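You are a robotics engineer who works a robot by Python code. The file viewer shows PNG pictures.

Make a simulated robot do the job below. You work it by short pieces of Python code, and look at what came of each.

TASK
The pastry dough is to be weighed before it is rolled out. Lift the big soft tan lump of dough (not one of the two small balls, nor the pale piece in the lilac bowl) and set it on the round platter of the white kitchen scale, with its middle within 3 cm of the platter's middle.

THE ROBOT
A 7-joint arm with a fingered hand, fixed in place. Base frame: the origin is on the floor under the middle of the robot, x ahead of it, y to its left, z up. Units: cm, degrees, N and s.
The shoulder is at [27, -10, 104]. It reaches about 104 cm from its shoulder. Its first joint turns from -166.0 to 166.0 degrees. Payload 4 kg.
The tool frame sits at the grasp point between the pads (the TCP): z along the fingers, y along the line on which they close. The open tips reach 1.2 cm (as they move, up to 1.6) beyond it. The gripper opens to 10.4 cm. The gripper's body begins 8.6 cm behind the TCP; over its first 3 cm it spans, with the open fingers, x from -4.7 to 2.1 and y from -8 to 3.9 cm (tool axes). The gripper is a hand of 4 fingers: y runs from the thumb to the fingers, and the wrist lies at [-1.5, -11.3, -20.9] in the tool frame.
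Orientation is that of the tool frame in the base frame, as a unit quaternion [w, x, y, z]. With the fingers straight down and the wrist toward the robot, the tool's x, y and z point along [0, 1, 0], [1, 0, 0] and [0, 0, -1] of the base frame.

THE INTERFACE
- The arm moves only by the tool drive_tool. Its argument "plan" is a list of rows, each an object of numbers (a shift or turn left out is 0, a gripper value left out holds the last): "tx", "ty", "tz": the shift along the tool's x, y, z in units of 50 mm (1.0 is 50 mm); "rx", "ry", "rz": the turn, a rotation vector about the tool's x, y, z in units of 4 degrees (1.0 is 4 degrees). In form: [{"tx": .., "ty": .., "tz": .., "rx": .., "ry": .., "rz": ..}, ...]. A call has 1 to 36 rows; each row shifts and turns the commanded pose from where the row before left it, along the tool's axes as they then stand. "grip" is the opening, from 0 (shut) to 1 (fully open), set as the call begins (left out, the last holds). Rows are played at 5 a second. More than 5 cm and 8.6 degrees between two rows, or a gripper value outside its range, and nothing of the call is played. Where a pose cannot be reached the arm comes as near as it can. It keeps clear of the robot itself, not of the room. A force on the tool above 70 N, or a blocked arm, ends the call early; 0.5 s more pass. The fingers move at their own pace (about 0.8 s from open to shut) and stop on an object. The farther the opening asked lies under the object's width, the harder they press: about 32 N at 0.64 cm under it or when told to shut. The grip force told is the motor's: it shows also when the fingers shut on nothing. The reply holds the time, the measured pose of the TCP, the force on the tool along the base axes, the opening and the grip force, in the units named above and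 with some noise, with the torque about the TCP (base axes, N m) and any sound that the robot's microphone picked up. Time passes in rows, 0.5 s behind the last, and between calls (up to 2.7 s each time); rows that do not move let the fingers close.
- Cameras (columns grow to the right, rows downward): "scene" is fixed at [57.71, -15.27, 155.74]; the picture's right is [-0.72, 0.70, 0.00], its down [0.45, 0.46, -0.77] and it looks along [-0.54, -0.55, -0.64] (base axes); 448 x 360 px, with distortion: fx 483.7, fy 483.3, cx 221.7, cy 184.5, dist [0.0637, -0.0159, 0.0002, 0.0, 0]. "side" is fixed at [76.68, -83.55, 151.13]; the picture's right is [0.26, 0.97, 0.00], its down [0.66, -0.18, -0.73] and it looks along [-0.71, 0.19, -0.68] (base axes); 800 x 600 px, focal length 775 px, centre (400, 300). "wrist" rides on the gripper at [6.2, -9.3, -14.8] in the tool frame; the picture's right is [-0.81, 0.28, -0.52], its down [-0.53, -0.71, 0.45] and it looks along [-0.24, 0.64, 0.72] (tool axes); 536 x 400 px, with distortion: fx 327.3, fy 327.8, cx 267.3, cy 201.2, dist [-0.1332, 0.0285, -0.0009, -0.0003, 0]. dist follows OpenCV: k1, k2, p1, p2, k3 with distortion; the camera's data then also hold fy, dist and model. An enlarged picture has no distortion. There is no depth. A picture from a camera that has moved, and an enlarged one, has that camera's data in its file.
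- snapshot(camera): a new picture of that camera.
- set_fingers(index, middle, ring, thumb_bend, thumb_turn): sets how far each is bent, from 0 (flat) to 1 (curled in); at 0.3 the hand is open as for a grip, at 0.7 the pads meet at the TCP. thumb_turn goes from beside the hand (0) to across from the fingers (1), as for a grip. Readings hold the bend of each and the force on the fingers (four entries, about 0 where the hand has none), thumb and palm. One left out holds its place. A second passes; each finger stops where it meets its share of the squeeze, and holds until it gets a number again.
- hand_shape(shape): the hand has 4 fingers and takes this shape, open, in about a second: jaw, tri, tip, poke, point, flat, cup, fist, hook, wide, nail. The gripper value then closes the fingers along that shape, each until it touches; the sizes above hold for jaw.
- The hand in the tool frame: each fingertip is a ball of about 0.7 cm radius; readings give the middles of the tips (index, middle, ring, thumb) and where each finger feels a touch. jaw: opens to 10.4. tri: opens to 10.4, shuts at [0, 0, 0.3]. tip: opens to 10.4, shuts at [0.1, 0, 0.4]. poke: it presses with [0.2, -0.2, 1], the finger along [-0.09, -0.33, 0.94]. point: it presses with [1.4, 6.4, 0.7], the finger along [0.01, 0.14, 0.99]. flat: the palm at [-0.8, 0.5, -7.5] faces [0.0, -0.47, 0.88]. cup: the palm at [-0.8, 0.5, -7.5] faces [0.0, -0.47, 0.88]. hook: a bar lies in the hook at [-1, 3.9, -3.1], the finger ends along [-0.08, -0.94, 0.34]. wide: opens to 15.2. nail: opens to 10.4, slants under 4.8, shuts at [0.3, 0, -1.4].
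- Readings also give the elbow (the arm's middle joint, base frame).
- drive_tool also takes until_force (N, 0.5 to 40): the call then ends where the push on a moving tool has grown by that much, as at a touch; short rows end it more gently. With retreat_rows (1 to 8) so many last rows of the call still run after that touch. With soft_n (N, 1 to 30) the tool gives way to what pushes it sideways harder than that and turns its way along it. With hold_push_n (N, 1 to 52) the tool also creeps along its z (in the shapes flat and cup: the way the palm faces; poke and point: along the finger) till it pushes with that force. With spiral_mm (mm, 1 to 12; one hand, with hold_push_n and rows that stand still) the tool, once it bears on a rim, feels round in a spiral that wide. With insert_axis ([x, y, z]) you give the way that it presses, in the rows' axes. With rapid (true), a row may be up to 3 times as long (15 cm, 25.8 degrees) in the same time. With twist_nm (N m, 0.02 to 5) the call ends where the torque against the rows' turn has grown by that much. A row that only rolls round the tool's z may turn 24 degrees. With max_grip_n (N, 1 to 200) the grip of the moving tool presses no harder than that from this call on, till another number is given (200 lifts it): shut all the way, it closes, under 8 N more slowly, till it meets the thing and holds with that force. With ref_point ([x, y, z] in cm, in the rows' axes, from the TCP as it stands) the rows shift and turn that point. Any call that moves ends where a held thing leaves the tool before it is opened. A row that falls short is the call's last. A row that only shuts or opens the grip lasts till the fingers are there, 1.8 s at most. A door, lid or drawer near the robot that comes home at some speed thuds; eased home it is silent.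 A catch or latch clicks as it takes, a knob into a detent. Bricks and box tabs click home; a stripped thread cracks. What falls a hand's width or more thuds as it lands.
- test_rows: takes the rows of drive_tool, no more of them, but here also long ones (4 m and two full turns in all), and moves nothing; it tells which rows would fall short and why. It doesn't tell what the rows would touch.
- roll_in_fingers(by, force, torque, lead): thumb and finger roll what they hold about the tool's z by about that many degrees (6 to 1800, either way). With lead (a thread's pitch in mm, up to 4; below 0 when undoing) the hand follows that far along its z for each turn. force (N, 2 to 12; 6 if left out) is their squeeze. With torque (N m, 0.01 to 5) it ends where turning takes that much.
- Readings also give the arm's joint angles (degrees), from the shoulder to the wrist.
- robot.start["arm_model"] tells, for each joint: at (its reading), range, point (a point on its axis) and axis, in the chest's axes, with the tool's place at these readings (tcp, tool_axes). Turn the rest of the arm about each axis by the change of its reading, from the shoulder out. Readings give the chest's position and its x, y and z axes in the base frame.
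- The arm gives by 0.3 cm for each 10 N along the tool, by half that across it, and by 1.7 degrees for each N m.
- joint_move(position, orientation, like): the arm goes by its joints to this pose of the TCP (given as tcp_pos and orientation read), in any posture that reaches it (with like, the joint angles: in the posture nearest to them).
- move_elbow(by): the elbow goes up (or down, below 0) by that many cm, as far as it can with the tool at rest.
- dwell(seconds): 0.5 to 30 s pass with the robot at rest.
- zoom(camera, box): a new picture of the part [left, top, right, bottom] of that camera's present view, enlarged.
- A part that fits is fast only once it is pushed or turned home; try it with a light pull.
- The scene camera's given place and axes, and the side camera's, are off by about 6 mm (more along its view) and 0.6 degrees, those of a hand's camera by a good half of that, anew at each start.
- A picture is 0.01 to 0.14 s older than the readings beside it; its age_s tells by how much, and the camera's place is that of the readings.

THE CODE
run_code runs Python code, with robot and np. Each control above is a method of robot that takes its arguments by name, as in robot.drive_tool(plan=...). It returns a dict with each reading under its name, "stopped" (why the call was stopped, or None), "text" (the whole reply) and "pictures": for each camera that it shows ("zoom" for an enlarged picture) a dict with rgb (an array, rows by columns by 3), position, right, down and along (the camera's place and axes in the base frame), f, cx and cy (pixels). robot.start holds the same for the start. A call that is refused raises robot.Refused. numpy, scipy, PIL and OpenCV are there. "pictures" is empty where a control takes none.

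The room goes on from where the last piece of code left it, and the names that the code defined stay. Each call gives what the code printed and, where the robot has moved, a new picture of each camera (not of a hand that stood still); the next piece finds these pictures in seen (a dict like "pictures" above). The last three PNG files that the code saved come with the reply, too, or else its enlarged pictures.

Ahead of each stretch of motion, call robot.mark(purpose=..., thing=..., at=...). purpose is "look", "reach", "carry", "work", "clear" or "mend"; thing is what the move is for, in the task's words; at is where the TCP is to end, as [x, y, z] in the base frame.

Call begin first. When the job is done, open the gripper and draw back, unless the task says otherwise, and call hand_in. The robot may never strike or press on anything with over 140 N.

Request:
begin()

```text
The code runs in /workdir/runs/start0.
time_s: 0.0
tcp_pos: [-8.88, -48.27, 109.72]
orientation: [-0.001, 0.707, 0.707, 0.001]
ft_force: [0.3, -0.1, 0.1]
torque: [0.0, -0.01, -0.01]
gripper_width: 10.34
gripper_force: 0.0
shape: jaw
bend: [0.3, 0.3, 0.3, 0.3, 0.97]
finger forces: [0.0, 0.1, 0.0, 0.0, 0.1, 0.0]
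fingertips: [[0.59, 5.79, 0.23], [-1.1, 5.96, 0.39], [-2.81, 5.88, -0.04], [0.0, -5.88, 0.2]]
joint angles: [139.3, 30.0, -1.1, 78.3, 23.6, 101.0, -142.0]
elbow: [8.38, -26.07, 138.69]
chest position: [27.07, -0.16, 103.93]
chest axes: [[1.0, 0.0, -0.0008], [0.0, 1.0, 0.0017], [0.0008, -0.0017, 1.0]]
at 0 s; pictures: scene, wrist, side
```

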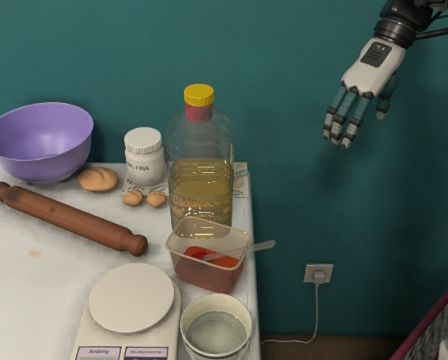

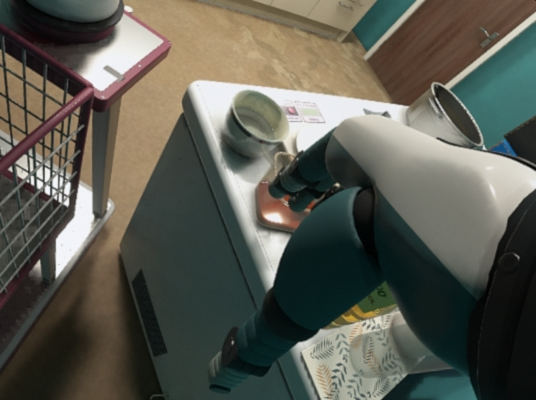

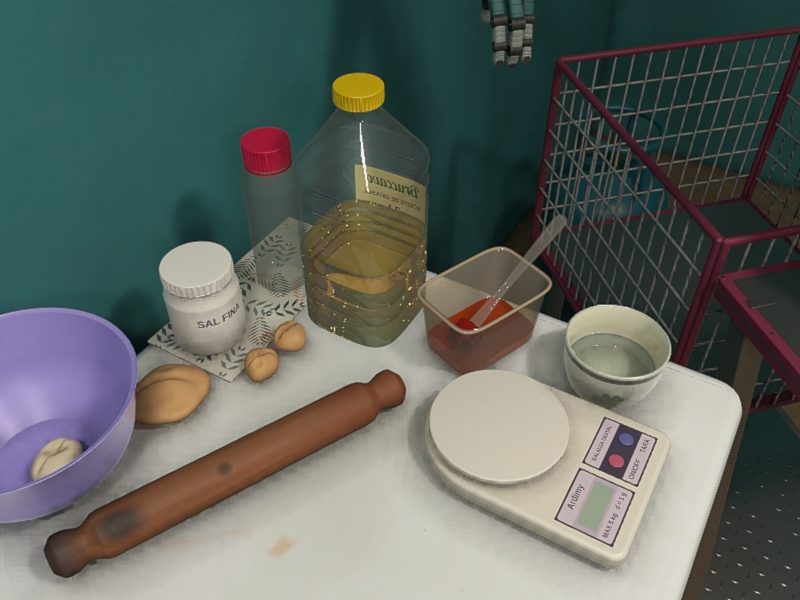

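```python
print(robot.start.keys())
print(robot.start['arm_model'])
for k,p in robot.start['pictures'].items():
    print(k,{a:b for a,b in p.items() if a!='rgb'})
z1=robot.zoom(camera='side',box=[80,300,280,450])
z2=robot.zoom(camera='scene',box=[55,135,175,225])
z3=robot.zoom(camera='side',box=[400,340,680,550])
print(z1['text'])
```

```text
dict_keys(['stopped', 'text', 'time_s', 'tcp_pos', 'orientation', 'ft_force', 'torque', 'gripper_width', 'gripper_force', 'shape', 'bend', 'finger forces', 'fingertips', 'joint angles', 'elbow', 'chest position', 'chest axes', 'pictures', 'arm_model'])
{'at': [139.33, 29.95, -1.09, 78.29, 23.57, 100.98, -141.98], 'range': [[-164.0, 164.0], [-84.0, 118.0], [-147.0, 147.0], [2.0, 147.0], [-164.0, 164.0], [-115.0, 115.0], [-172.0, 172.0]], 'point': [[-0.07, -9.84, -14.29], [-0.08, -9.82, 0.11], [-4.91, -13.94, 11.13], [-18.85, -25.76, 34.86], [-28.6, -33.86, 34.9], [-47.32, -49.34, 26.92], [-43.1, -49.35, 21.33]], 'axis': [[0.0008, -0.0017, -1.0], [0.6517, -0.7584, 0.0018], [-0.3794, -0.3239, 0.8667], [0.6391, -0.7691, -0.0077], [-0.7321, -0.6053, -0.3124], [0.4916, -0.787, 0.3729], [0.6024, -0.0019, -0.7982]], 'slides': [False, False, False, False, False, False, False], 'tcp': [-35.95, -47.89, 6.0], 'tool_axes': [[0.0, 1.0, -0.0024], [1.0, 0.0, 0.0007], [0.0007, -0.0024, -1.0]]}
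scene {'position': array([ 57.71, -15.27, 155.74]), 'right': array([-0.7153,  0.6989,  0.    ]), 'down': array([ 0.4482,  0.4587, -0.7673]), 'along': array([-0.5362, -0.5488, -0.6413]), 'f': 483.7, 'cx': 221.7, 'cy': 184.5, 'fy': 483.3, 'dist': array([ 0.0637, -0.0159,  0.0002,  0.    ,  0.    ]), 'model': 'radial', 'age_s': 0.034}
wrist {'position': array([-18.06, -41.95, 124.47]), 'right': array([ 0.2752, -0.8124,  0.5142]), 'down': array([-0.7138, -0.531 , -0.4567]), 'along': array([ 0.644 , -0.2414, -0.7259]), 'f': 327.3, 'cx': 267.3, 'cy': 201.2, 'fy': 327.8, 'dist': array([-0.1332,  0.0285, -0.0009, -0.0003,  0.    ]), 'model': 'radial', 'age_s': 0.045}
side {'position': array([ 76.68, -83.55, 151.13]), 'right': array([0.2591, 0.9659, 0.    ]), 'down': array([ 0.6583, -0.1766, -0.7318]), 'along': array([-0.7068,  0.1896, -0.6816]), 'f': 774.7, 'cx': 400.0, 'cy': 300.0, 'age_s': 0.043}
4.00 times; it has an f, cx and cy of its own
at 0 s; pictures: 002_zoom.png, 003_zoom.png, 004_zoom.png
```

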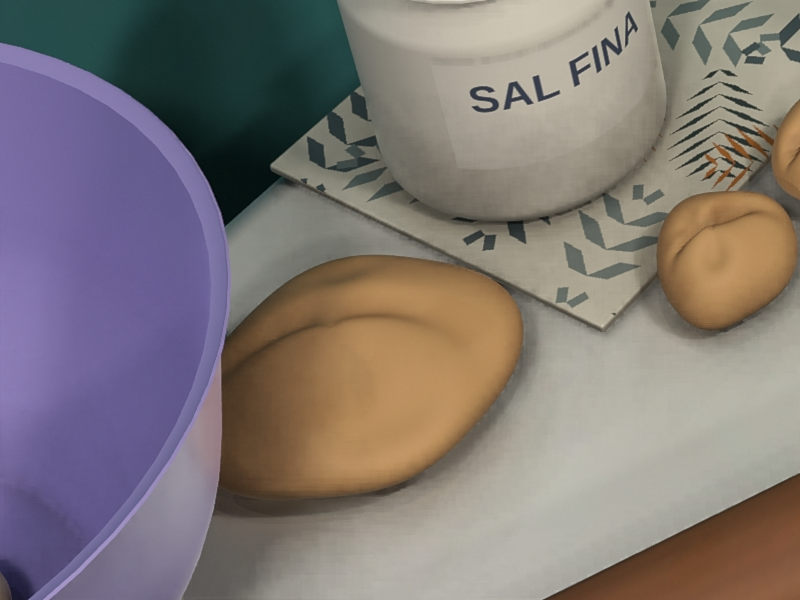

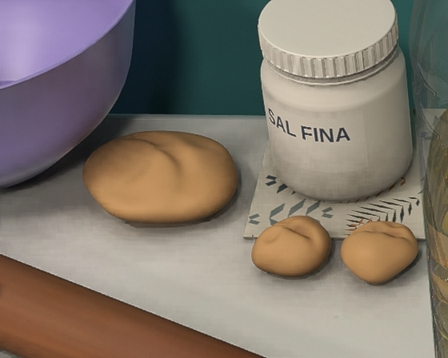

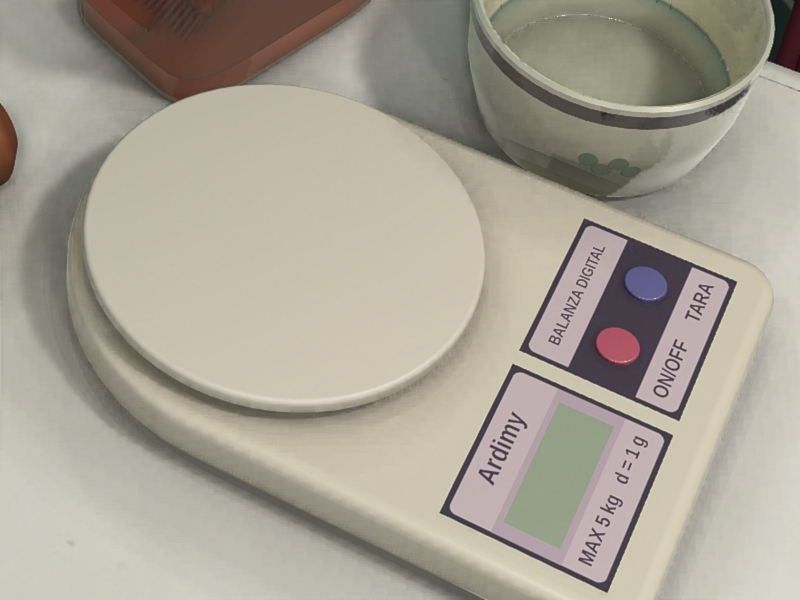

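```python
import cv2
from PIL import Image, ImageDraw
from scipy.spatial.transform import Rotation as R
from scipy.optimize import least_squares
P0=robot.start['pictures']
def Kd(c):
    K=np.array([[c['f'],0,c['cx']],[0,c.get('fy',c['f']),c['cy']],[0,0,1.]])
    d=np.array(c['dist'],float) if c.get('dist') is not None else np.zeros(5)
    return K,d
def axes(c): return np.array([c['right'],c['down'],c['along']],float)
def ray(c,uv):
    K,d=Kd(c)
    n=cv2.undistortPoints(np.array([[uv]],float),K,d)[0,0]
    v=axes(c).T@np.array([n[0],n[1],1.]); return np.array(c['position'],float),v/np.linalg.norm(v)
def proj(c,X):
    K,d=Kd(c); X=np.atleast_2d(np.array(X,float))
    Y=(X-np.array(c['position']))@axes(c).T
    return cv2.projectPoints(Y,np.zeros(3),np.zeros(3),K,d)[0][:,0]
def tri(*obs):
    A=np.zeros((3,3));b=np.zeros(3);rs=[ray(c,uv) for c,uv in obs]
    for o,v in rs:
        M=np.eye(3)-np.outer(v,v);A+=M;b+=M@o
    X=np.linalg.solve(A,b)
    return X.round(2),[round(float(np.linalg.norm(np.cross(X-o,v))),2) for o,v in rs]
def onz(c,uv,z):
    o,v=ray(c,uv);return (o+v*(z-o[2])/v[2]).round(2)
sc,sd,wr=P0['scene'],P0['side'],P0['wrist']
Z1=z1['pictures']['zoom'];Z2=z2['pictures']['zoom'];Z3=z3['pictures']['zoom']
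print('napkin corner',tri((Z1,(604,328)),(Z2,(245,237))))
print('ball1',tri((Z1,(727,258)),(Z2,(291,246))))
print('ball2',tri((sd,(289,336)),(Z2,(379,252))))
print('dough',tri((Z1,(355,378)),(Z2,(161,177))))
print('salt lid',tri((sd,(196,264)),(sc,(143,137))))
print('oil cap',tri((sd,(358,86)),(sc,(199,91))))
print('platter',tri((sd,(499,425)),(sc,(131,297))))
print('stain',tri((sd,(281,547)),(sc,(35,254))))
print('pin end',tri((sd,(390,388)),(sc,(138,245))))
print('brush tip',tri((sd,(561,220)),(sc,(271,243))))
print('cup',tri((sd,(617,342)),(sc,(216,325))))
za=robot.zoom(camera='scene',box=[60,240,210,360])
zb=robot.zoom(camera='scene',box=[0,80,180,225])
zc=robot.zoom(camera='side',box=[0,220,400,600])
```

```text
napkin corner (array([ 18.1 , -86.89,  86.86]), [0.11, 0.11])
ball1 (array([ 17.34, -83.32,  87.92]), [0.08, 0.08])
ball2 (array([ 13.88, -79.7 ,  87.81]), [0.23, 0.23])
dough (array([ 19.29, -93.35,  88.17]), [0.07, 0.07])
salt lid (array([  9.82, -88.24,  97.36]), [0.02, 0.02])
oil cap (array([  9.79, -69.77, 115.61]), [0.01, 0.01])
platter (array([ 33.34, -61.65,  89.65]), [0.24, 0.24])
stain (array([ 39.14, -84.54,  86.66]), [0.25, 0.25])
pin end (array([ 25.27, -70.78,  89.03]), [0.14, 0.14])
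brush tip (array([ 14.41, -48.19,  98.64]), [0.11, 0.11])
cup (array([ 28.06, -46.7 ,  92.12]), [0.28, 0.28])
at 0 s; pictures: 005_zoom.png, 006_zoom.png, 007_zoom.png
```

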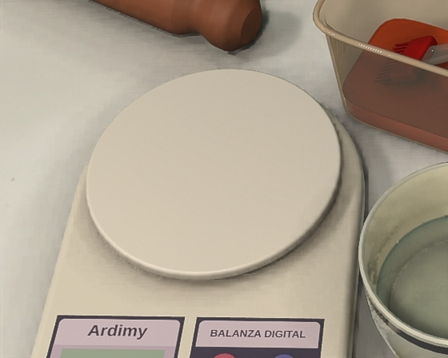

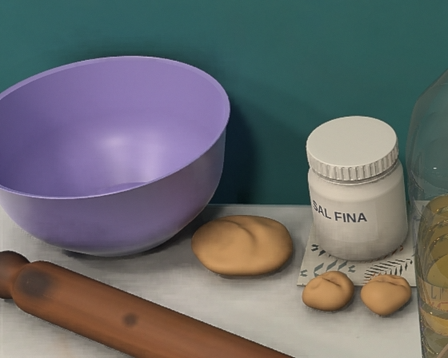

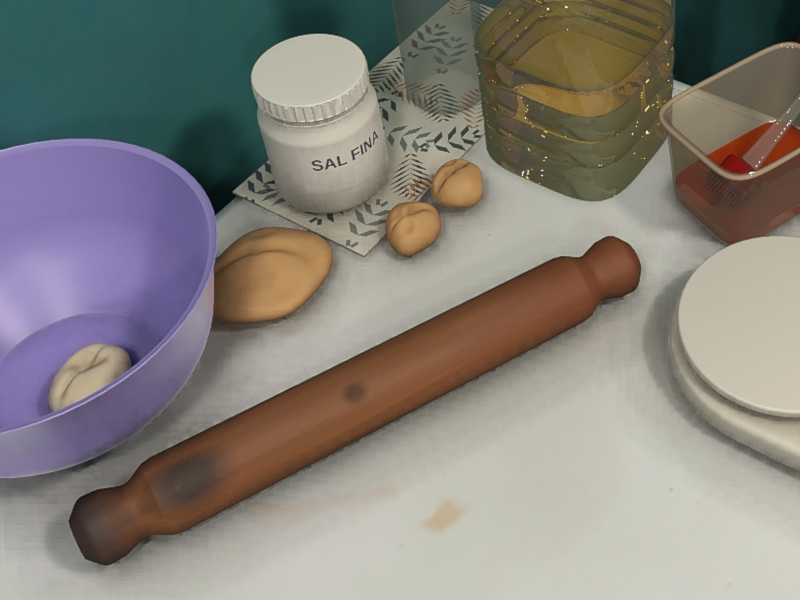

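```python
ZA=za['pictures']['zoom'];ZB=zb['pictures']['zoom'];ZC=zc['pictures']['zoom']
def fitcirc(obs,x0):
    def res(p):
        r=[]
        for c,pts in obs:
            for uv in pts:
                o,v=ray(c,uv);X=o+v*(p[2]-o[2])/v[2]
                r.append(np.hypot(X[0]-p[0],X[1]-p[1])-p[3])
        return r
    s=least_squares(res,x0);return s.x.round(2),np.abs(s.fun).max().round(2)
print('bowl',fitcirc([(ZB,[(130,56),(60,66),(0,94),(200,70),(230,108),(210,148),(150,183),(70,198),(0,188)]),(ZC,[(0,150),(80,139),(150,152),(200,187),(217,240),(200,300),(150,362),(80,408),(0,436)])],[28,-105,97,12]))
print('platter',fitcirc([(ZA,[(220,69),(140,92),(87,180),(110,240),(195,275),(280,245),(341,160),(310,97)]),(Z3,[(260,85),(150,115),(85,220),(130,325),(300,406),(420,360),(484,255),(420,135)])],[33,-61,90,7]))
print('lid',fitcirc([(ZB,[(352,116),(307,143),(350,169),(397,141)]),(ZC,[(310,34),(251,75),(310,105),(368,66)])],[10,-88,97,4]))
# dough outline
d1=[(222,345),(270,298),(320,266),(370,255),(440,260),(490,277),(517,305),(522,345),(505,390),(460,440),(410,480),(350,494),(290,498),(240,494),(220,487)]
d2=[(83,175),(90,156),(110,141),(135,133),(165,131),(200,136),(225,149),(238,170),(238,190),(225,207),(200,220),(165,224),(130,221),(105,209),(89,193)]
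def ellres(p):
    c=p[:3];Rm=R.from_euler('z',p[6]).as_matrix();S=np.diag(1/p[3:6])@Rm.T
    r=[]
    for cam,pts in ((Z1,d1),(Z2,d2)):
        for uv in pts:
            o,v=ray(cam,uv);o2=S@(o-c);v2=S@v;v2/=np.linalg.norm(v2)
            r.append((np.linalg.norm(np.cross(o2,v2))-1)*3)
    r.append((p[2]-p[5]-86.4)*2)
    return r
s=least_squares(ellres,[19.3,-93.3,88.2,4.5,3.5,1.8,-0.8]);print(s.x.round(2),np.degrees(s.x[6]),np.abs(s.fun).max())
# top-down rectified views
def topdown(c,z,x0,x1,y0,y1,s=12):
    xs=np.arange(x0,x1,1/s);ys=np.arange(y0,y1,1/s)
    X,Y=np.meshgrid(xs,ys[::-1])
    uv=proj(c,np.c_[X.ravel(),Y.ravel(),np.full(X.size,z)]).reshape(X.shape+(2,)).astype(np.float32)
    im=cv2.remap(np.ascontiguousarray(c['rgb']),uv[...,0],uv[...,1],cv2.INTER_LINEAR)
    for x in range(int(np.ceil(x0/5)*5),int(x1),5):
        cv2.line(im,(int((x-x0)*s),0),(int((x-x0)*s),im.shape[0]),(255,255,0),1);cv2.putText(im,str(x),(int((x-x0)*s)+2,12),0,.4,(255,0,0))
    for y in range(int(np.ceil(y0/5)*5),int(y1),5):
        cv2.line(im,(0,int((y1-y)*s)),(im.shape[1],int((y1-y)*s)),(255,255,0),1);cv2.putText(im,str(y),(2,int((y1-y)*s)-2),0,.4,(255,0,0))
    return im
Image.fromarray(np.hstack([topdown(ZC,88.2,0,40,-110,-70,16),topdown(ZB,88.2,0,40,-110,-70,16)])).save('td.png')
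```

```text
bowl (array([  24.04, -105.74,   97.61,   11.18]), np.float64(0.17))
platter (array([ 33.16, -61.6 ,  90.14,   6.89]), np.float64(0.47))
lid (array([  9.8 , -88.16,  97.35,   3.9 ]), np.float64(0.28))
[ 19.22 -93.27  88.21   4.58   3.65   1.82  -1.08] -61.70733050975224 0.2359761198530268
at 0 s; pictures: td.png
```

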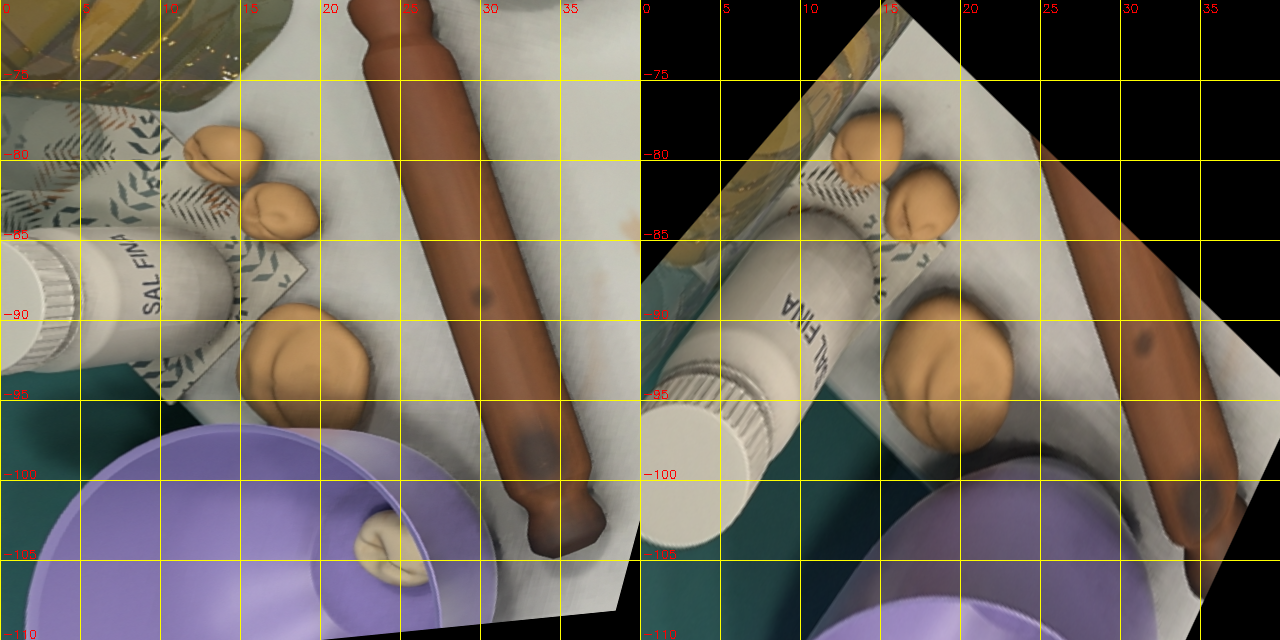

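```python
zh=robot.zoom(camera='scene',box=[290,0,448,160])
zw=robot.zoom(camera='scene',box=[230,230,400,360])
zs=robot.zoom(camera='side',box=[450,0,570,90])
print('table back edge',onz(ZB,(215,204),86.6),onz(ZB,(300,206),86.6),onz(sc,(246,163),86.6),onz(Z1,(230,222),86.6))
```

```text
table back edge [  16.86 -102.23   86.6 ] [ 11.26 -96.32  86.6 ] [ -9.71 -76.09  86.6 ] [ 10.97 -96.76  86.6 ]
at 0 s; pictures: 008_zoom.png, 009_zoom.png, 010_zoom.png
```

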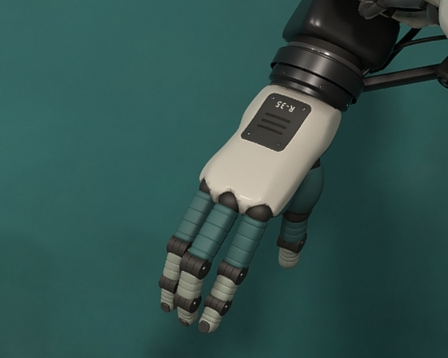

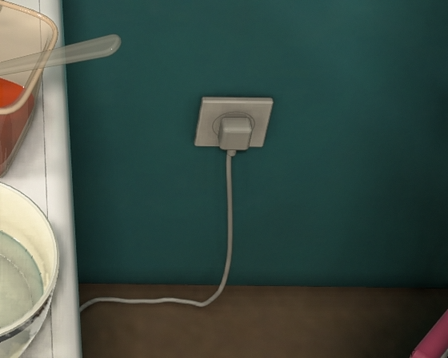

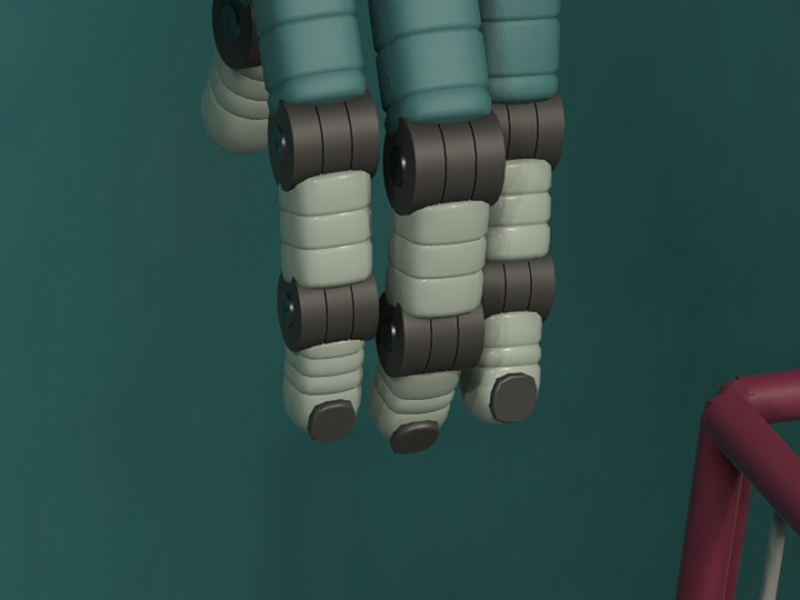

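```python
ZH=zh['pictures']['zoom'];ZW=zw['pictures']['zoom'];ZS=zs['pictures']['zoom']
print('wall foot',onz(ZW,(90,283),0),onz(ZW,(440,288),0))
def pose(r):
    q=r['orientation'];return np.array(r['tcp_pos'],float),R.from_quat([q[1],q[2],q[3],q[0]])
p0,R0=pose(robot.start)
def tt(*o):
    X,e=tri(*o);return R0.inv().apply(X-p0).round(2),e
print('ring pip',tt((ZS,(326,140)),(ZH,(177,246))))
print('mid pip',tt((ZS,(445,162)),(ZH,(195,266))))
print('idx pip',tt((ZS,(510,130)),(ZH,(233,272))))
print('ring dip',tt((ZS,(328,312)),(ZH,(168,284))))
print('mid dip',tt((ZS,(432,340)),(ZH,(186,303))))
print('idx dip',tt((ZS,(505,288)),(ZH,(217,304))))
print('ring tip',tt((ZS,(322,400)),(ZH,(167,304))))
print('mid tip',tt((ZS,(410,412)),(ZH,(186,318))))
print('idx tip',tt((ZS,(502,385)),(ZH,(209,323))))
print('thumb tip',tt((ZS,(240,115)),(ZH,(288,258))))
print('thumb ip',tt((ZS,(250,25)),(ZH,(291,240))))
for t in robot.start['fingertips']:
    X=p0+R0.apply(t);print(t,proj(ZH,X).round(0),proj(ZS,X).round(0))
# knuckles, on the planes x=const
def onx(c,uv,x):
    o,v=ray(c,uv);o=R0.inv().apply(o-p0);v=R0.inv().apply(v);return (o+v*(x-o[0])/v[0]).round(2)
print(onx(ZH,(257,208),1.2),onx(ZH,(228,198),-1.1),onx(ZH,(207,186),-3.4))
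print('flange',onx(ZH,(318,75),-1.5),onx(ZH,(305,100),-1.5))
print('cam',proj(ZH,p0+R0.apply([6.2,-9.3,-14.8])),'wrist',proj(ZH,p0+R0.apply([-1.5,-11.3,-20.9])))
```

```text
wall foot [-24.08 -76.86   0.  ] [-57.93 -42.69   0.  ]
ring pip (array([-2.82,  7.13, -5.38]), [0.04, 0.04])
mid pip (array([-0.84,  7.62, -4.9 ]), [0.11, 0.11])
idx pip (array([ 1.13,  5.74, -4.46]), [0.1, 0.1])
ring dip (array([-2.72,  7.67, -2.54]), [0.1, 0.1])
mid dip (array([-0.86,  7.91, -1.9 ]), [0.1, 0.1])
idx dip (array([ 0.93,  6.71, -2.1 ]), [0.09, 0.09])
ring tip (array([-2.62,  7.53, -0.84]), [0.14, 0.14])
mid tip (array([-0.92,  7.43, -0.36]), [0.12, 0.12])
idx tip (array([ 0.84,  7.18, -0.6 ]), [0.05, 0.05])
thumb tip (array([ 0.15, -4.44, -0.72]), [0.06, 0.06])
thumb ip (array([ 0.15, -4.22, -2.48]), [0.11, 0.11])
[0.59, 5.79, 0.23] [[216. 322.]] [[455. 399.]]
[-1.1, 5.96, 0.39] [[195. 316.]] [[368. 424.]]
[-2.81, 5.88, -0.04] [[177. 301.]] [[277. 410.]]
[0.0, -5.88, 0.2] [[294. 260.]] [[205. 136.]]
[ 1.2   4.36 -8.89] [-1.1   4.38 -8.77] [-3.4   3.5  -8.49]
flange [ -1.5   -5.75 -14.55] [ -1.5   -4.63 -13.02]
cam [[445.51062192  88.82264746]] wrist [[379.75352957 -34.56372664]]
at 0 s; pictures: none, as the robot has not moved
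```

```python
def circ(c,r,z,n=90):
    a=np.linspace(0,2*np.pi,n);return np.c_[c[0]+r*np.cos(a),c[1]+r*np.sin(a),np.full(n,z)]
def draw(cam,curves):
    im=np.ascontiguousarray(cam['rgb']).copy()
    for C in curves:
        cv2.polylines(im,[np.round(proj(cam,C)).astype(np.int32)],False,(0,255,0),1)
    return im
BOWL=np.array([24.04,-105.74]);JAR=np.array([9.8,-88.16])
prof=[(86.6,5.5),(88,7.6),(90,9.1),(93,10.3),(97.6,11.2)]
cs=[circ(BOWL,r,z) for z,r in prof]+[circ(JAR,4.3,z) for z in (87.5,94)]+[circ(JAR,3.9,97.35)]
a=draw(ZC,cs);b=cv2.resize(draw(ZB,cs),(750,600))
Image.fromarray(np.hstack([a,b])).save('ov.png')
def seg(a,b,r0,r1=None,n=6):
    r1=r0 if r1 is None else r1
    return [list(np.array(a)*(1-t)+np.array(b)*t)+[r0*(1-t)+r1*t] for t in np.linspace(0,1,n)]
H=[]
for tip,dip,pip,mcp in [([.6,5.85,.3],[.75,6.1,-1.5],[.95,5.7,-4.1],[1.2,2.8,-8.3]),([-1.1,5.95,.4],[-1.1,6.5,-1.3],[-1.1,6.3,-4.1],[-1.1,2.9,-8.2]),([-2.8,5.95,0],[-2.85,6.3,-1.8],[-3,5.8,-4.5],[-3.4,2.4,-8.3])]:
    H+=seg(tip,dip,.7,.85,3)+seg(dip,pip,.85,.95,4)+seg(pip,mcp,.95,1.1,6)
H+=seg([0,-5.9,.2],[0,-5.8,-2],.75,.9,3)+seg([0,-5.8,-2],[.3,-5.2,-5.5],.9,1.3,4)+seg([.3,-5.2,-5.5],[.5,-3.5,-9.5],1.5,1.9,4)
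for x in (.6,-1.2,-3.1):
    H+=seg([x,2.2,-8.8],[x,-4.5,-12.3],1.6,1.7,7)
H+=seg([-1.5,-6,-13.8],[-1.5,-11.3,-20.9],4,4.5,4)
H+=[[6.2,-9.3,-14.8,2.8],[6.7,-10.5,-16.3,2.8]]
H=np.array(H)
def orient(az,tilt,pitch=0):
    y=np.array([np.cos(np.radians(az)),np.sin(np.radians(az)),0]);z=np.array([0,0,-1.]);x=np.cross(y,z)
    return R.from_matrix(np.c_[x,y,z])*R.from_euler('y',tilt,degrees=True)*R.from_euler('x',pitch,degrees=True)
pz=np.linspace(86.6,97.6,45);pr=np.interp(pz,[p[0] for p in prof],[p[1] for p in prof])
def clear(p,Rm):
    W=p+Rm.apply(H[:,:3]);r=H[:,3]
    rho=np.hypot(*(W[:,:2]-BOWL).T)
    db=np.sqrt(np.maximum(rho[:,None]-pr,0)**2+(W[:,2:3]-pz)**2).min(1)-r
    rj=np.hypot(*(W[:,:2]-JAR).T)
    dj=np.minimum(np.hypot(np.maximum(rj-4.3,0),np.maximum(W[:,2]-94.5,0)),np.hypot(np.maximum(rj-3.9,0),np.maximum(W[:,2]-97.4,0)))-r
    A=np.array([25.3,-70.8,89.1]);B=np.array([35,-102,89.1]);t=np.clip((W-A)@(B-A)/((B-A)@(B-A)),0,1)
    dp=np.linalg.norm(W-A-t[:,None]*(B-A),axis=1)-2.6-r
    return np.round([db.min(),dj.min(),dp.min(),(W[:,2]-r).min()-86.6],2)
D=np.array([19.25,-93.25,88.2])
for az in (-130,-140,-150,-160,-170):
  for tilt in (0,8,15,22):
    Rm=orient(az,tilt);xh=orient(az,0).apply([1,0,0])
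    for off in (0,-0.8):
        p=D+off*xh+[0,0,.1];w=p+Rm.apply([-1.5,-11.3,-20.9])
        print(az,tilt,off,clear(p,Rm),'reach',np.linalg.norm(w-[27,-10,104]).round(1))
```

```text
-130 0 0 [-0.98  1.91  4.1   0.6 ] reach 73.8
-130 0 -0.8 [-0.23  1.11  4.53  0.6 ] reach 73.3
-130 8 0 [0.06 0.71 4.16 0.45] reach 72.0
-130 8 -0.8 [ 0.82 -0.08  4.6   0.45] reach 71.6
-130 15 0 [ 0.71 -0.31  4.17  0.28] reach 70.5
-130 15 -0.8 [ 1.47 -1.09  4.6   0.28] reach 70.1
-130 22 0 [ 1.21 -1.25  4.15 -0.05] reach 69.2
-130 22 -0.8 [ 1.98 -1.63  4.58 -0.05] reach 68.7
-140 0 0 [-0.55  1.46  3.62  0.6 ] reach 75.0
-140 0 -0.8 [0.22 0.7  3.93 0.6 ] reach 74.4
-140 8 0 [0.56 0.45 3.67 0.45] reach 72.8
-140 8 -0.8 [ 1.34 -0.31  3.98  0.45] reach 72.2
-140 15 0 [ 1.53 -0.48  3.7   0.28] reach 70.9
-140 15 -0.8 [ 2.31 -1.22  4.01  0.28] reach 70.4
-140 22 0 [ 2.17 -1.31  3.69 -0.05] reach 69.2
-140 22 -0.8 [ 2.95 -1.6   4.   -0.05] reach 68.6
-150 0 0 [-0.16  0.78  3.31  0.6 ] reach 76.5
-150 0 -0.8 [ 0.63 -0.    3.49  0.6 ] reach 75.8
-150 8 0 [ 1.04 -0.01  3.34  0.45] reach 73.9
-150 8 -0.8 [ 1.82 -0.78  3.52  0.45] reach 73.3
-150 15 0 [ 2.05 -0.69  3.36  0.28] reach 71.8
-150 15 -0.8 [ 2.83 -1.04  3.54  0.28] reach 71.1
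-150 22 0 [ 3.01 -1.07  3.39 -0.05] reach 69.7
-150 22 -0.8 [ 3.79 -1.44  3.56 -0.05] reach 69.1
-160 0 0 [ 0.03 -0.06  3.17  0.6 ] reach 78.2
-160 0 -0.8 [ 0.82 -0.83  3.21  0.6 ] reach 77.4
-160 8 0 [ 1.33 -0.63  3.18  0.45] reach 75.4
-160 8 -0.8 [ 2.13 -1.01  3.22  0.45] reach 74.7
-160 15 0 [ 2.46 -0.98  3.19  0.28] reach 73.1
-160 15 -0.8 [ 3.26 -1.04  3.22  0.28] reach 72.3
-160 22 0 [ 3.51 -1.04  3.19 -0.05] reach 70.8
-160 22 -0.8 [ 4.28 -1.07  3.23 -0.05] reach 70.0
-170 0 0 [-0.42 -0.79  3.21  0.6 ] reach 80.0
-170 0 -0.8 [ 0.37 -0.97  3.11  0.6 ] reach 79.2
-170 8 0 [ 0.9  -0.95  3.2   0.45] reach 77.2
-170 8 -0.8 [ 1.69 -0.98  3.1   0.45] reach 76.4
-170 15 0 [ 2.04 -0.98  3.19  0.28] reach 74.7
-170 15 -0.8 [ 2.84 -1.01  3.08  0.28] reach 73.9
-170 22 0 [ 3.11 -1.01  3.17 -0.05] reach 72.3
-170 22 -0.8 [ 3.89 -1.01  3.07 -0.05] reach 71.5
at 0 s; pictures: ov.png
```

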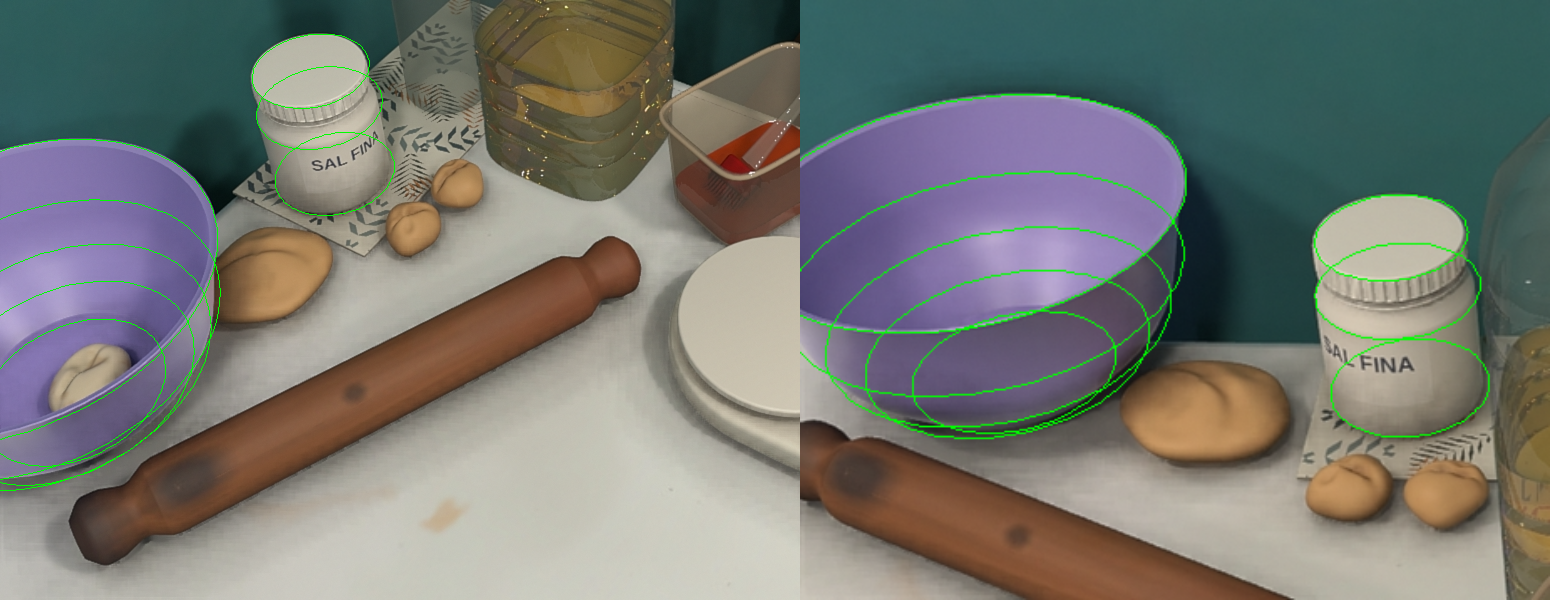

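```python
prof=[(86.6,5.0),(88,7.2),(90,8.6),(93,9.9),(97,10.95),(97.6,11.2)]
pr=np.interp(pz,[p[0] for p in prof],[p[1] for p in prof])
H0=H.copy()
def setH(width):
    global H
    H=H0.copy();d=(10.4-width)/2
    w=np.clip((H0[:,2]+8.5)/8.8,0,1)*(np.abs(H0[:,1])>2.5)
    H[:,1]-=np.sign(H0[:,1])*d*w
tipsG=np.array([[.6,4.3,.55],[-1.1,4.35,.65],[-2.8,4.35,.3],[0,-4.35,.45]])
for width in (10.4,9.4):
  setH(width)
  for az in (-135,-142,-150):
    for tilt in (5,10):
      for pitch in (0,6,12):
        Rm=orient(az,tilt,pitch);best=None
        hz=Rm.apply(tipsG)[:,2];zt=87.65-hz.min()
        for ox in np.arange(-1,.8,.2):
          for oy in (0,-.3):
            p=np.r_[D[:2],zt]+orient(az,0).apply([ox,oy,0]);c=clear(p,Rm)
            if best is None or min(c[:2])>min(best[0][:2]):best=(c,round(ox,1),oy)
        print(width,az,tilt,pitch,best,'tipz',(zt+hz).round(1))
print(orient(-140,10,8).as_matrix().round(2))
```

```text
10.4 -135 5 0 (array([0.6 , 0.45, 3.89, 0.6 ]), np.float64(-0.6), -0.3) tipz [87.9 87.6 87.9 87.9]
10.4 -135 5 6 (array([0.38, 0.36, 3.91, 0.43]), np.float64(-0.6), -0.3) tipz [87.9 87.6 87.8 88.8]
10.4 -135 5 12 (array([0.23, 0.38, 4.1 , 0.26]), np.float64(-0.6), -0.3) tipz [87.9 87.6 87.8 89.7]
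10.4 -135 10 0 (array([0.51, 0.52, 3.54, 0.6 ]), np.float64(0.2), -0.3) tipz [88.  87.6 87.7 88. ]
10.4 -135 10 6 (array([0.43, 0.26, 3.65, 0.43]), np.float64(-0.0), -0.3) tipz [88.  87.6 87.7 88.9]
10.4 -135 10 12 (array([0.26, 0.18, 3.88, 0.26]), np.float64(-0.0), -0.3) tipz [88.1 87.6 87.7 89.8]
10.4 -142 5 0 (array([0.51, 0.57, 3.37, 0.6 ]), np.float64(-0.2), -0.3) tipz [87.9 87.6 87.9 87.9]
10.4 -142 5 6 (array([0.38, 0.49, 3.39, 0.43]), np.float64(-0.2), -0.3) tipz [87.9 87.6 87.8 88.8]
10.4 -142 5 12 (array([0.31, 0.34, 3.86, 0.26]), np.float64(-0.2), 0) tipz [87.9 87.6 87.8 89.7]
10.4 -142 10 0 (array([0.6 , 0.59, 3.18, 0.6 ]), np.float64(0.4), -0.3) tipz [88.  87.6 87.7 88. ]
10.4 -142 10 6 (array([0.44, 0.39, 3.19, 0.43]), np.float64(0.4), -0.3) tipz [88.  87.6 87.7 88.9]
10.4 -142 10 12 (array([0.36, 0.3 , 3.42, 0.26]), np.float64(0.4), -0.3) tipz [88.1 87.6 87.7 89.8]
10.4 -150 5 0 (array([0.42, 0.48, 3.29, 0.6 ]), np.float64(0.2), 0) tipz [87.9 87.6 87.9 87.9]
10.4 -150 5 6 (array([0.41, 0.39, 3.31, 0.43]), np.float64(0.2), 0) tipz [87.9 87.6 87.8 88.8]
10.4 -150 5 12 (array([0.43, 0.36, 3.22, 0.26]), np.float64(0.2), -0.3) tipz [87.9 87.6 87.8 89.7]
10.4 -150 10 0 (array([0.73, 0.45, 2.93, 0.6 ]), np.float64(0.6), -0.3) tipz [88.  87.6 87.7 88. ]
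10.4 -150 10 6 (array([0.69, 0.31, 2.94, 0.43]), np.float64(0.6), -0.3) tipz [88.  87.6 87.7 88.9]
10.4 -150 10 12 (array([0.71, 0.12, 3.16, 0.26]), np.float64(0.6), -0.3) tipz [88.1 87.6 87.7 89.8]
9.4 -135 5 0 (array([0.6 , 0.45, 4.27, 0.6 ]), np.float64(-0.6), -0.3) tipz [87.9 87.6 87.9 87.9]
9.4 -135 5 6 (array([0.38, 0.36, 4.34, 0.48]), np.float64(-0.6), -0.3) tipz [87.9 87.6 87.8 88.8]
9.4 -135 5 12 (array([0.23, 0.38, 4.5 , 0.37]), np.float64(-0.6), -0.3) tipz [87.9 87.6 87.8 89.7]
9.4 -135 10 0 (array([0.51, 0.52, 3.94, 0.6 ]), np.float64(0.2), -0.3) tipz [88.  87.6 87.7 88. ]
9.4 -135 10 6 (array([0.43, 0.26, 4.08, 0.48]), np.float64(-0.0), -0.3) tipz [88.  87.6 87.7 88.9]
9.4 -135 10 12 (array([0.26, 0.18, 4.28, 0.37]), np.float64(-0.0), -0.3) tipz [88.1 87.6 87.7 89.8]
9.4 -142 5 0 (array([0.51, 0.59, 3.77, 0.6 ]), np.float64(-0.2), -0.3) tipz [87.9 87.6 87.9 87.9]
9.4 -142 5 6 (array([0.38, 0.49, 3.85, 0.48]), np.float64(-0.2), -0.3) tipz [87.9 87.6 87.8 88.8]
9.4 -142 5 12 (array([0.31, 0.34, 4.29, 0.37]), np.float64(-0.2), 0) tipz [87.9 87.6 87.8 89.7]
9.4 -142 10 0 (array([0.6 , 0.6 , 3.59, 0.6 ]), np.float64(0.4), -0.3) tipz [88.  87.6 87.7 88. ]
9.4 -142 10 6 (array([0.44, 0.39, 3.65, 0.48]), np.float64(0.4), -0.3) tipz [88.  87.6 87.7 88.9]
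9.4 -142 10 12 (array([0.35, 0.3 , 3.84, 0.37]), np.float64(0.4), -0.3) tipz [88.1 87.6 87.7 89.8]
9.4 -150 5 0 (array([0.42, 0.51, 3.71, 0.6 ]), np.float64(0.2), 0) tipz [87.9 87.6 87.9 87.9]
9.4 -150 5 6 (array([0.41, 0.41, 3.79, 0.48]), np.float64(0.2), 0) tipz [87.9 87.6 87.8 88.8]
9.4 -150 5 12 (array([0.43, 0.37, 3.66, 0.37]), np.float64(0.2), -0.3) tipz [87.9 87.6 87.8 89.7]
9.4 -150 10 0 (array([0.73, 0.49, 3.35, 0.6 ]), np.float64(0.6), -0.3) tipz [88.  87.6 87.7 88. ]
9.4 -150 10 6 (array([0.69, 0.33, 3.42, 0.48]), np.float64(0.6), -0.3) tipz [88.  87.6 87.7 88.9]
9.4 -150 10 12 (array([0.71, 0.12, 3.6 , 0.37]), np.float64(0.6), -0.3) tipz [88.1 87.6 87.7 89.8]
[[ 0.63 -0.74  0.22]
 [-0.75 -0.66 -0.04]
 [ 0.17 -0.14 -0.98]]
at 0 s; pictures: none, as the robot has not moved
```

```python
for width in (9.6,):
  setH(width)
  for az in (-135,-142,-150):
    for tilt in (6,10,14):
      for pitch in (-5,-10,-15):
        Rm=orient(az,tilt,pitch);best=None
        hz=Rm.apply(tipsG)[:,2];zt=87.65-hz.min()
        for ox in np.arange(-1,.8,.2):
          for oy in (0,-.3):
            p=np.r_[D[:2],zt]+orient(az,0).apply([ox,oy,0]);c=clear(p,Rm)
            if best is None or min(c[:2])>min(best[0][:2]):best=(c,float(round(ox,1)),oy)
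        print(width,az,tilt,pitch,best,'tipz',(zt+hz).round(1))
def wcam(p,Rm):
    c=dict(wr);c['position']=p+Rm.apply(R0.inv().apply(wr['position']-p0))
    for k in('right','down','along'):c[k]=Rm.apply(R0.inv().apply(wr[k]))
    return c
Rg=orient(-142,10,-6)
ims=[]
a=np.linspace(0,2*np.pi,60);DE=D+R.from_euler('z',-62,degrees=True).apply(np.c_[4.58*np.cos(a),3.65*np.sin(a),0*a])
for back in (14,19):
    pp=D-back*Rg.apply([0,0,1]);print(pp)
    ims.append(draw(wcam(pp,Rg),[DE,circ(BOWL,11.2,97.6),circ(JAR,3.9,97.4),circ(JAR,4.3,87.5)]))
Image.fromarray(np.hstack(ims)).save('ov.png')
```

```text
9.6 -135 6 -5 (array([0.64, 0.68, 3.98, 0.45]), -0.4, -0.3) tipz [88.4 88.1 88.3 87.6]
9.6 -135 6 -10 (array([0.76, 0.85, 3.84, 0.35]), -0.4, -0.3) tipz [89.1 88.8 89.  87.6]
9.6 -135 6 -15 (array([0.84, 1.01, 3.68, 0.24]), -0.4, -0.3) tipz [89.8 89.6 89.7 87.6]
9.6 -135 10 -5 (array([0.64, 0.69, 3.75, 0.45]), 0.2, -0.3) tipz [88.4 88.  88.1 87.6]
9.6 -135 10 -10 (array([0.9 , 0.74, 3.69, 0.35]), -0.0, -0.3) tipz [89.1 88.8 88.8 87.6]
9.6 -135 10 -15 (array([0.93, 0.91, 3.54, 0.24]), -0.0, -0.3) tipz [89.9 89.5 89.5 87.6]
9.6 -135 14 -5 (array([0.82, 0.53, 3.6 , 0.44]), 0.6, -0.3) tipz [88.4 87.9 87.9 87.6]
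9.6 -135 14 -10 (array([0.79, 0.81, 3.44, 0.34]), 0.6, -0.3) tipz [89.2 88.7 88.6 87.6]
9.6 -135 14 -15 (array([0.95, 0.79, 3.41, 0.24]), 0.4, -0.3) tipz [89.9 89.4 89.3 87.6]
9.6 -142 6 -5 (array([0.65, 0.57, 3.55, 0.45]), -0.2, -0.3) tipz [88.4 88.1 88.3 87.6]
9.6 -142 6 -10 (array([0.73, 0.69, 3.42, 0.35]), -0.2, -0.3) tipz [89.1 88.8 89.  87.6]
9.6 -142 6 -15 (array([0.77, 0.81, 3.25, 0.24]), -0.2, -0.3) tipz [89.8 89.6 89.7 87.6]
9.6 -142 10 -5 (array([0.66, 0.71, 3.37, 0.45]), 0.4, -0.3) tipz [88.4 88.  88.1 87.6]
9.6 -142 10 -10 (array([0.73, 0.84, 3.23, 0.35]), 0.4, -0.3) tipz [89.1 88.8 88.8 87.6]
9.6 -142 10 -15 (array([0.94, 0.78, 3.15, 0.24]), 0.2, -0.3) tipz [89.9 89.5 89.5 87.6]
9.6 -142 14 -5 (array([1.05, 0.44, 3.34, 0.44]), 0.6, -0.3) tipz [88.4 87.9 87.9 87.6]
9.6 -142 14 -10 (array([1.07, 0.6 , 3.18, 0.34]), 0.6, -0.3) tipz [89.2 88.7 88.6 87.6]
9.6 -142 14 -15 (array([1.09, 0.74, 3.04, 0.24]), 0.6, -0.3) tipz [89.9 89.4 89.3 87.6]
9.6 -150 6 -5 (array([0.5 , 0.51, 3.47, 0.45]), 0.2, 0) tipz [88.4 88.1 88.3 87.6]
9.6 -150 6 -10 (array([0.47, 0.65, 3.05, 0.35]), 0.2, -0.3) tipz [89.1 88.8 89.  87.6]
9.6 -150 6 -15 (array([0.71, 0.55, 2.93, 0.24]), -0.0, -0.3) tipz [89.8 89.6 89.7 87.6]
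9.6 -150 10 -5 (array([0.7 , 0.61, 3.11, 0.45]), 0.6, -0.3) tipz [88.4 88.  88.1 87.6]
9.6 -150 10 -10 (array([0.68, 0.7 , 2.97, 0.35]), 0.6, -0.3) tipz [89.1 88.8 88.8 87.6]
9.6 -150 10 -15 (array([0.68, 0.76, 2.82, 0.24]), 0.6, -0.3) tipz [89.9 89.5 89.5 87.6]
9.6 -150 14 -5 (array([1.29, 0.25, 3.13, 0.44]), 0.6, -0.3) tipz [88.4 87.9 87.9 87.6]
9.6 -150 14 -10 (array([1.29, 0.35, 2.98, 0.34]), 0.6, -0.3) tipz [89.2 88.7 88.6 87.6]
9.6 -150 14 -15 (array([1.25, 0.42, 2.83, 0.24]), 0.6, -0.3) tipz [89.9 89.4 89.3 87.6]
[ 18.91465402 -90.44382357 101.91178022]
[ 18.7948876  -89.4416177  106.80884459]
at 0 s; pictures: ov.png
```

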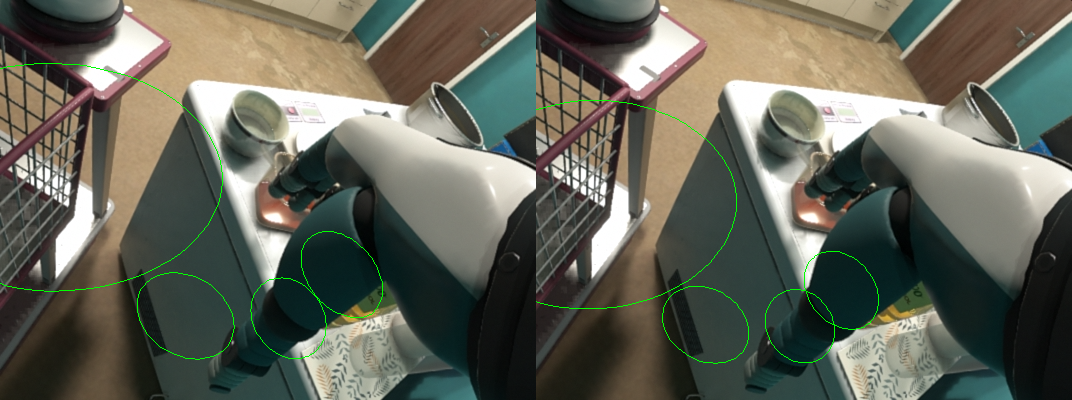

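```python
def rows_from(p,Rm,poses):
    rows=[]
    for q,Q in poses:
        t=Rm.inv().apply(q-p)/5;r=np.degrees((Rm.inv()*Q).as_rotvec())/4
        rows.append(dict(tx=float(t[0]),ty=float(t[1]),tz=float(t[2]),rx=float(r[0]),ry=float(r[1]),rz=float(r[2])))
        p,Rm=q,Q
    return rows
def rowmax(rows):
    return round(max(5*np.linalg.norm([r['tx'],r['ty'],r['tz']]) for r in rows),2),round(max(4*np.linalg.norm([r['rx'],r['ry'],r['rz']]) for r in rows),2)
def bez(Ps,t):
    Ps=[np.array(p,float) for p in Ps]
    while len(Ps)>1:Ps=[a*(1-t)+b*t for a,b in zip(Ps,Ps[1:])]
    return Ps[0]
def ease(n,a=.25):
    t=(np.arange(n)+.5)/n;v=np.minimum(1,np.minimum(t/a,(1-t)/a));return np.cumsum(v)/v.sum()
def bezpath(Ps,ss):
    ts=np.linspace(0,1,300);X=np.array([bez(Ps,t) for t in ts]);L=np.r_[0,np.cumsum(np.linalg.norm(np.diff(X,axis=0),axis=1))]
    return [bez(Ps,np.interp(s*L[-1],L,ts)) for s in ss],L[-1]
OIL=np.array([9.8,-69.8]);oz=np.linspace(86.6,116.5,60);orr=np.interp(oz,[86.6,106,113,116.5],[8.8,8.8,2.8,2.8])
def clear_oil(p,Rm):
    W=p+Rm.apply(H[:,:3]);rho=np.hypot(*(W[:,:2]-OIL).T)
    return (np.sqrt(np.maximum(rho[:,None]-orr,0)**2+(W[:,2:3]-oz)**2).min(1)-H[:,3]).min().round(1)
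setH(10.4)
PRE=np.array([19.1,-90.6,102.5])
ss=ease(26)
pts,L=bezpath([p0,[16,-50,117],[27,-80,122],PRE],ss);print(L)
poses=[(q,orient(-140*s,10*s,-6*s)) for q,s in zip(pts,ss)]
for q,Q in poses:print(q.round(1),clear_oil(q,Q),clear(q,Q)[:2],(q+Q.apply([-1.5,-11.3,-20.9])).round(0))
rows=rows_from(p0,R0,poses);print(rowmax(rows))
print(robot.test_rows(plan=rows)['text'])
```

```text
64.36250907546186
[ -8.6 -48.3 109.8] 13.5 [50.37 36.59] [-20. -50. 131.]
[ -7.9 -48.4 110. ] 13.1 [49.95 36.27] [-19. -49. 131.]
[ -6.7 -48.5 110.4] 12.3 [49.23 35.72] [-18. -49. 131.]
[ -5.  -48.8 110.9] 11.3 [48.21 34.95] [-17. -49. 132.]
[ -2.9 -49.3 111.5] 10.1 [46.87 33.96] [-15. -48. 132.]
[ -0.3 -50.1 112.3] 8.9 [45.18 32.75] [-12. -48. 133.]
[  2.6 -51.4 113.1] 7.6 [43.13 31.3 ] [ -9. -48. 134.]
[  5.4 -52.9 113.9] 6.3 [41.02 29.86] [ -6. -48. 134.]
[  8.  -54.8 114.6] 5.1 [38.86 28.43] [ -3. -49. 135.]
[ 10.4 -56.9 115.2] 3.1 [36.67 27.01] [  0. -50. 136.]
[ 12.7 -59.3 115.7] 1.9 [34.46 25.62] [  3. -51. 136.]
[ 14.7 -61.8 116. ] 1.7 [32.22 24.24] [  6. -52. 136.]
[ 16.5 -64.6 116.2] 2.7 [29.97 22.89] [  9. -54. 136.]
[ 18.1 -67.5 116.1] 4.5 [27.56 21.54] [ 12. -56. 136.]
[ 19.4 -70.5 115.8] 6.4 [25.11 20.16] [ 15. -58. 136.]
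[ 20.4 -73.5 115.1] 6.5 [22.63 18.74] [ 17. -61. 135.]
[ 21.2 -76.6 114.2] 6.9 [20.12 17.21] [ 19. -63. 134.]
[ 21.5 -79.6 112.9] 7.3 [17.52 15.53] [ 21. -66. 133.]
[ 21.6 -82.5 111.3] 7.9 [14.92 13.66] [ 23. -69. 131.]
[ 21.3 -85.1 109.3] 8.7 [12.33 11.56] [ 24. -72. 129.]
[ 20.9 -87.1 107.4] 9.3 [10.15  9.6 ] [ 25. -74. 127.]
[ 20.3 -88.5 105.7] 9.9 [8.39 7.88] [ 26. -75. 125.]
[ 19.8 -89.5 104.4] 9.7 [7.04 6.49] [ 26. -77. 123.]
[ 19.4 -90.1 103.3] 9.4 [6.12 5.47] [ 26. -78. 122.]
[ 19.2 -90.5 102.7] 9.1 [5.59 4.85] [ 26. -78. 122.]
[ 19.1 -90.6 102.5] 9.1 [5.42 4.64] [ 26. -78. 122.]
(np.float64(3.29), np.float64(7.23))
every row is in reach
fingertips at the last pose, as now bent (base frame): [[15.0, -94.7, 103.1], [13.8, -93.5, 102.7], [12.8, -92.1, 102.8], [23.7, -86.9, 101.9]]
at 0 s; pictures: scene, wrist, side
```

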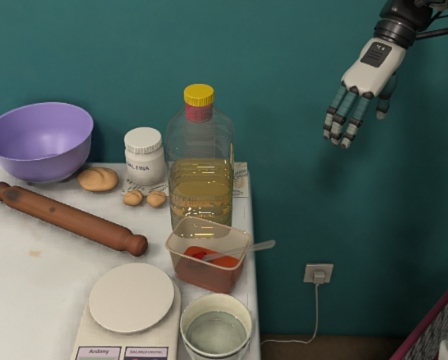

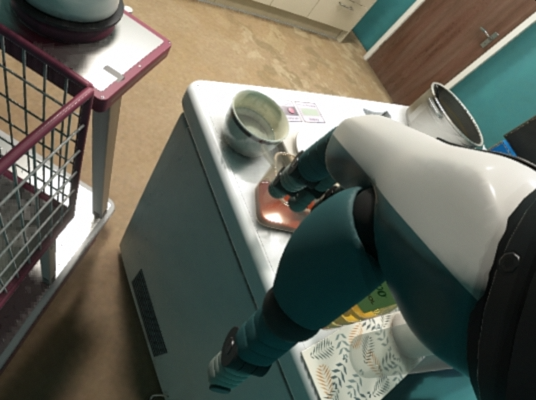

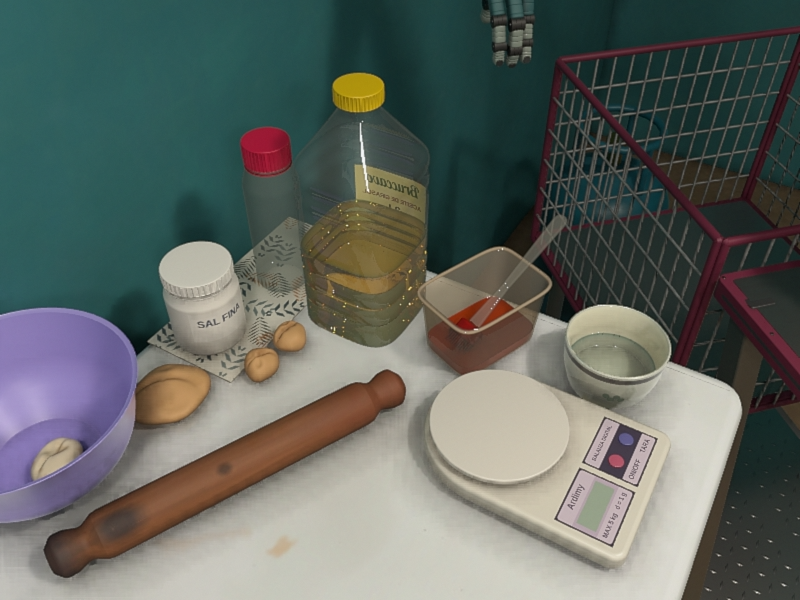

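```python
ss=ease(27)
pts,L=bezpath([p0,[15,-51,123],[27,-80,127],PRE],ss)
poses=[(q,orient(-140*s,10*s,-6*s)) for q,s in zip(pts,ss)]
mc=min(clear_oil(q,Q) for q,Q in poses);print(L,mc)
rows=rows_from(p0,R0,poses);print(rowmax(rows))
t=robot.test_rows(plan=rows)['text'];print(t)
if mc>4 and 'every row is in reach' in t:
    robot.mark(purpose='reach',thing='big tan lump of dough',at=[float(v) for v in PRE])
    r1=robot.drive_tool(plan=rows,grip=0.94);print(r1['text'])
    cmd=poses[-1]
```

```text
67.653650145754 3.3
(np.float64(3.34), np.float64(6.98))
every row is in reach
fingertips at the last pose, as now bent (base frame): [[15.0, -94.7, 103.1], [13.9, -93.5, 102.7], [12.8, -92.1, 102.8], [23.7, -86.9, 101.9]]
at 0 s; pictures: scene, wrist, side
```

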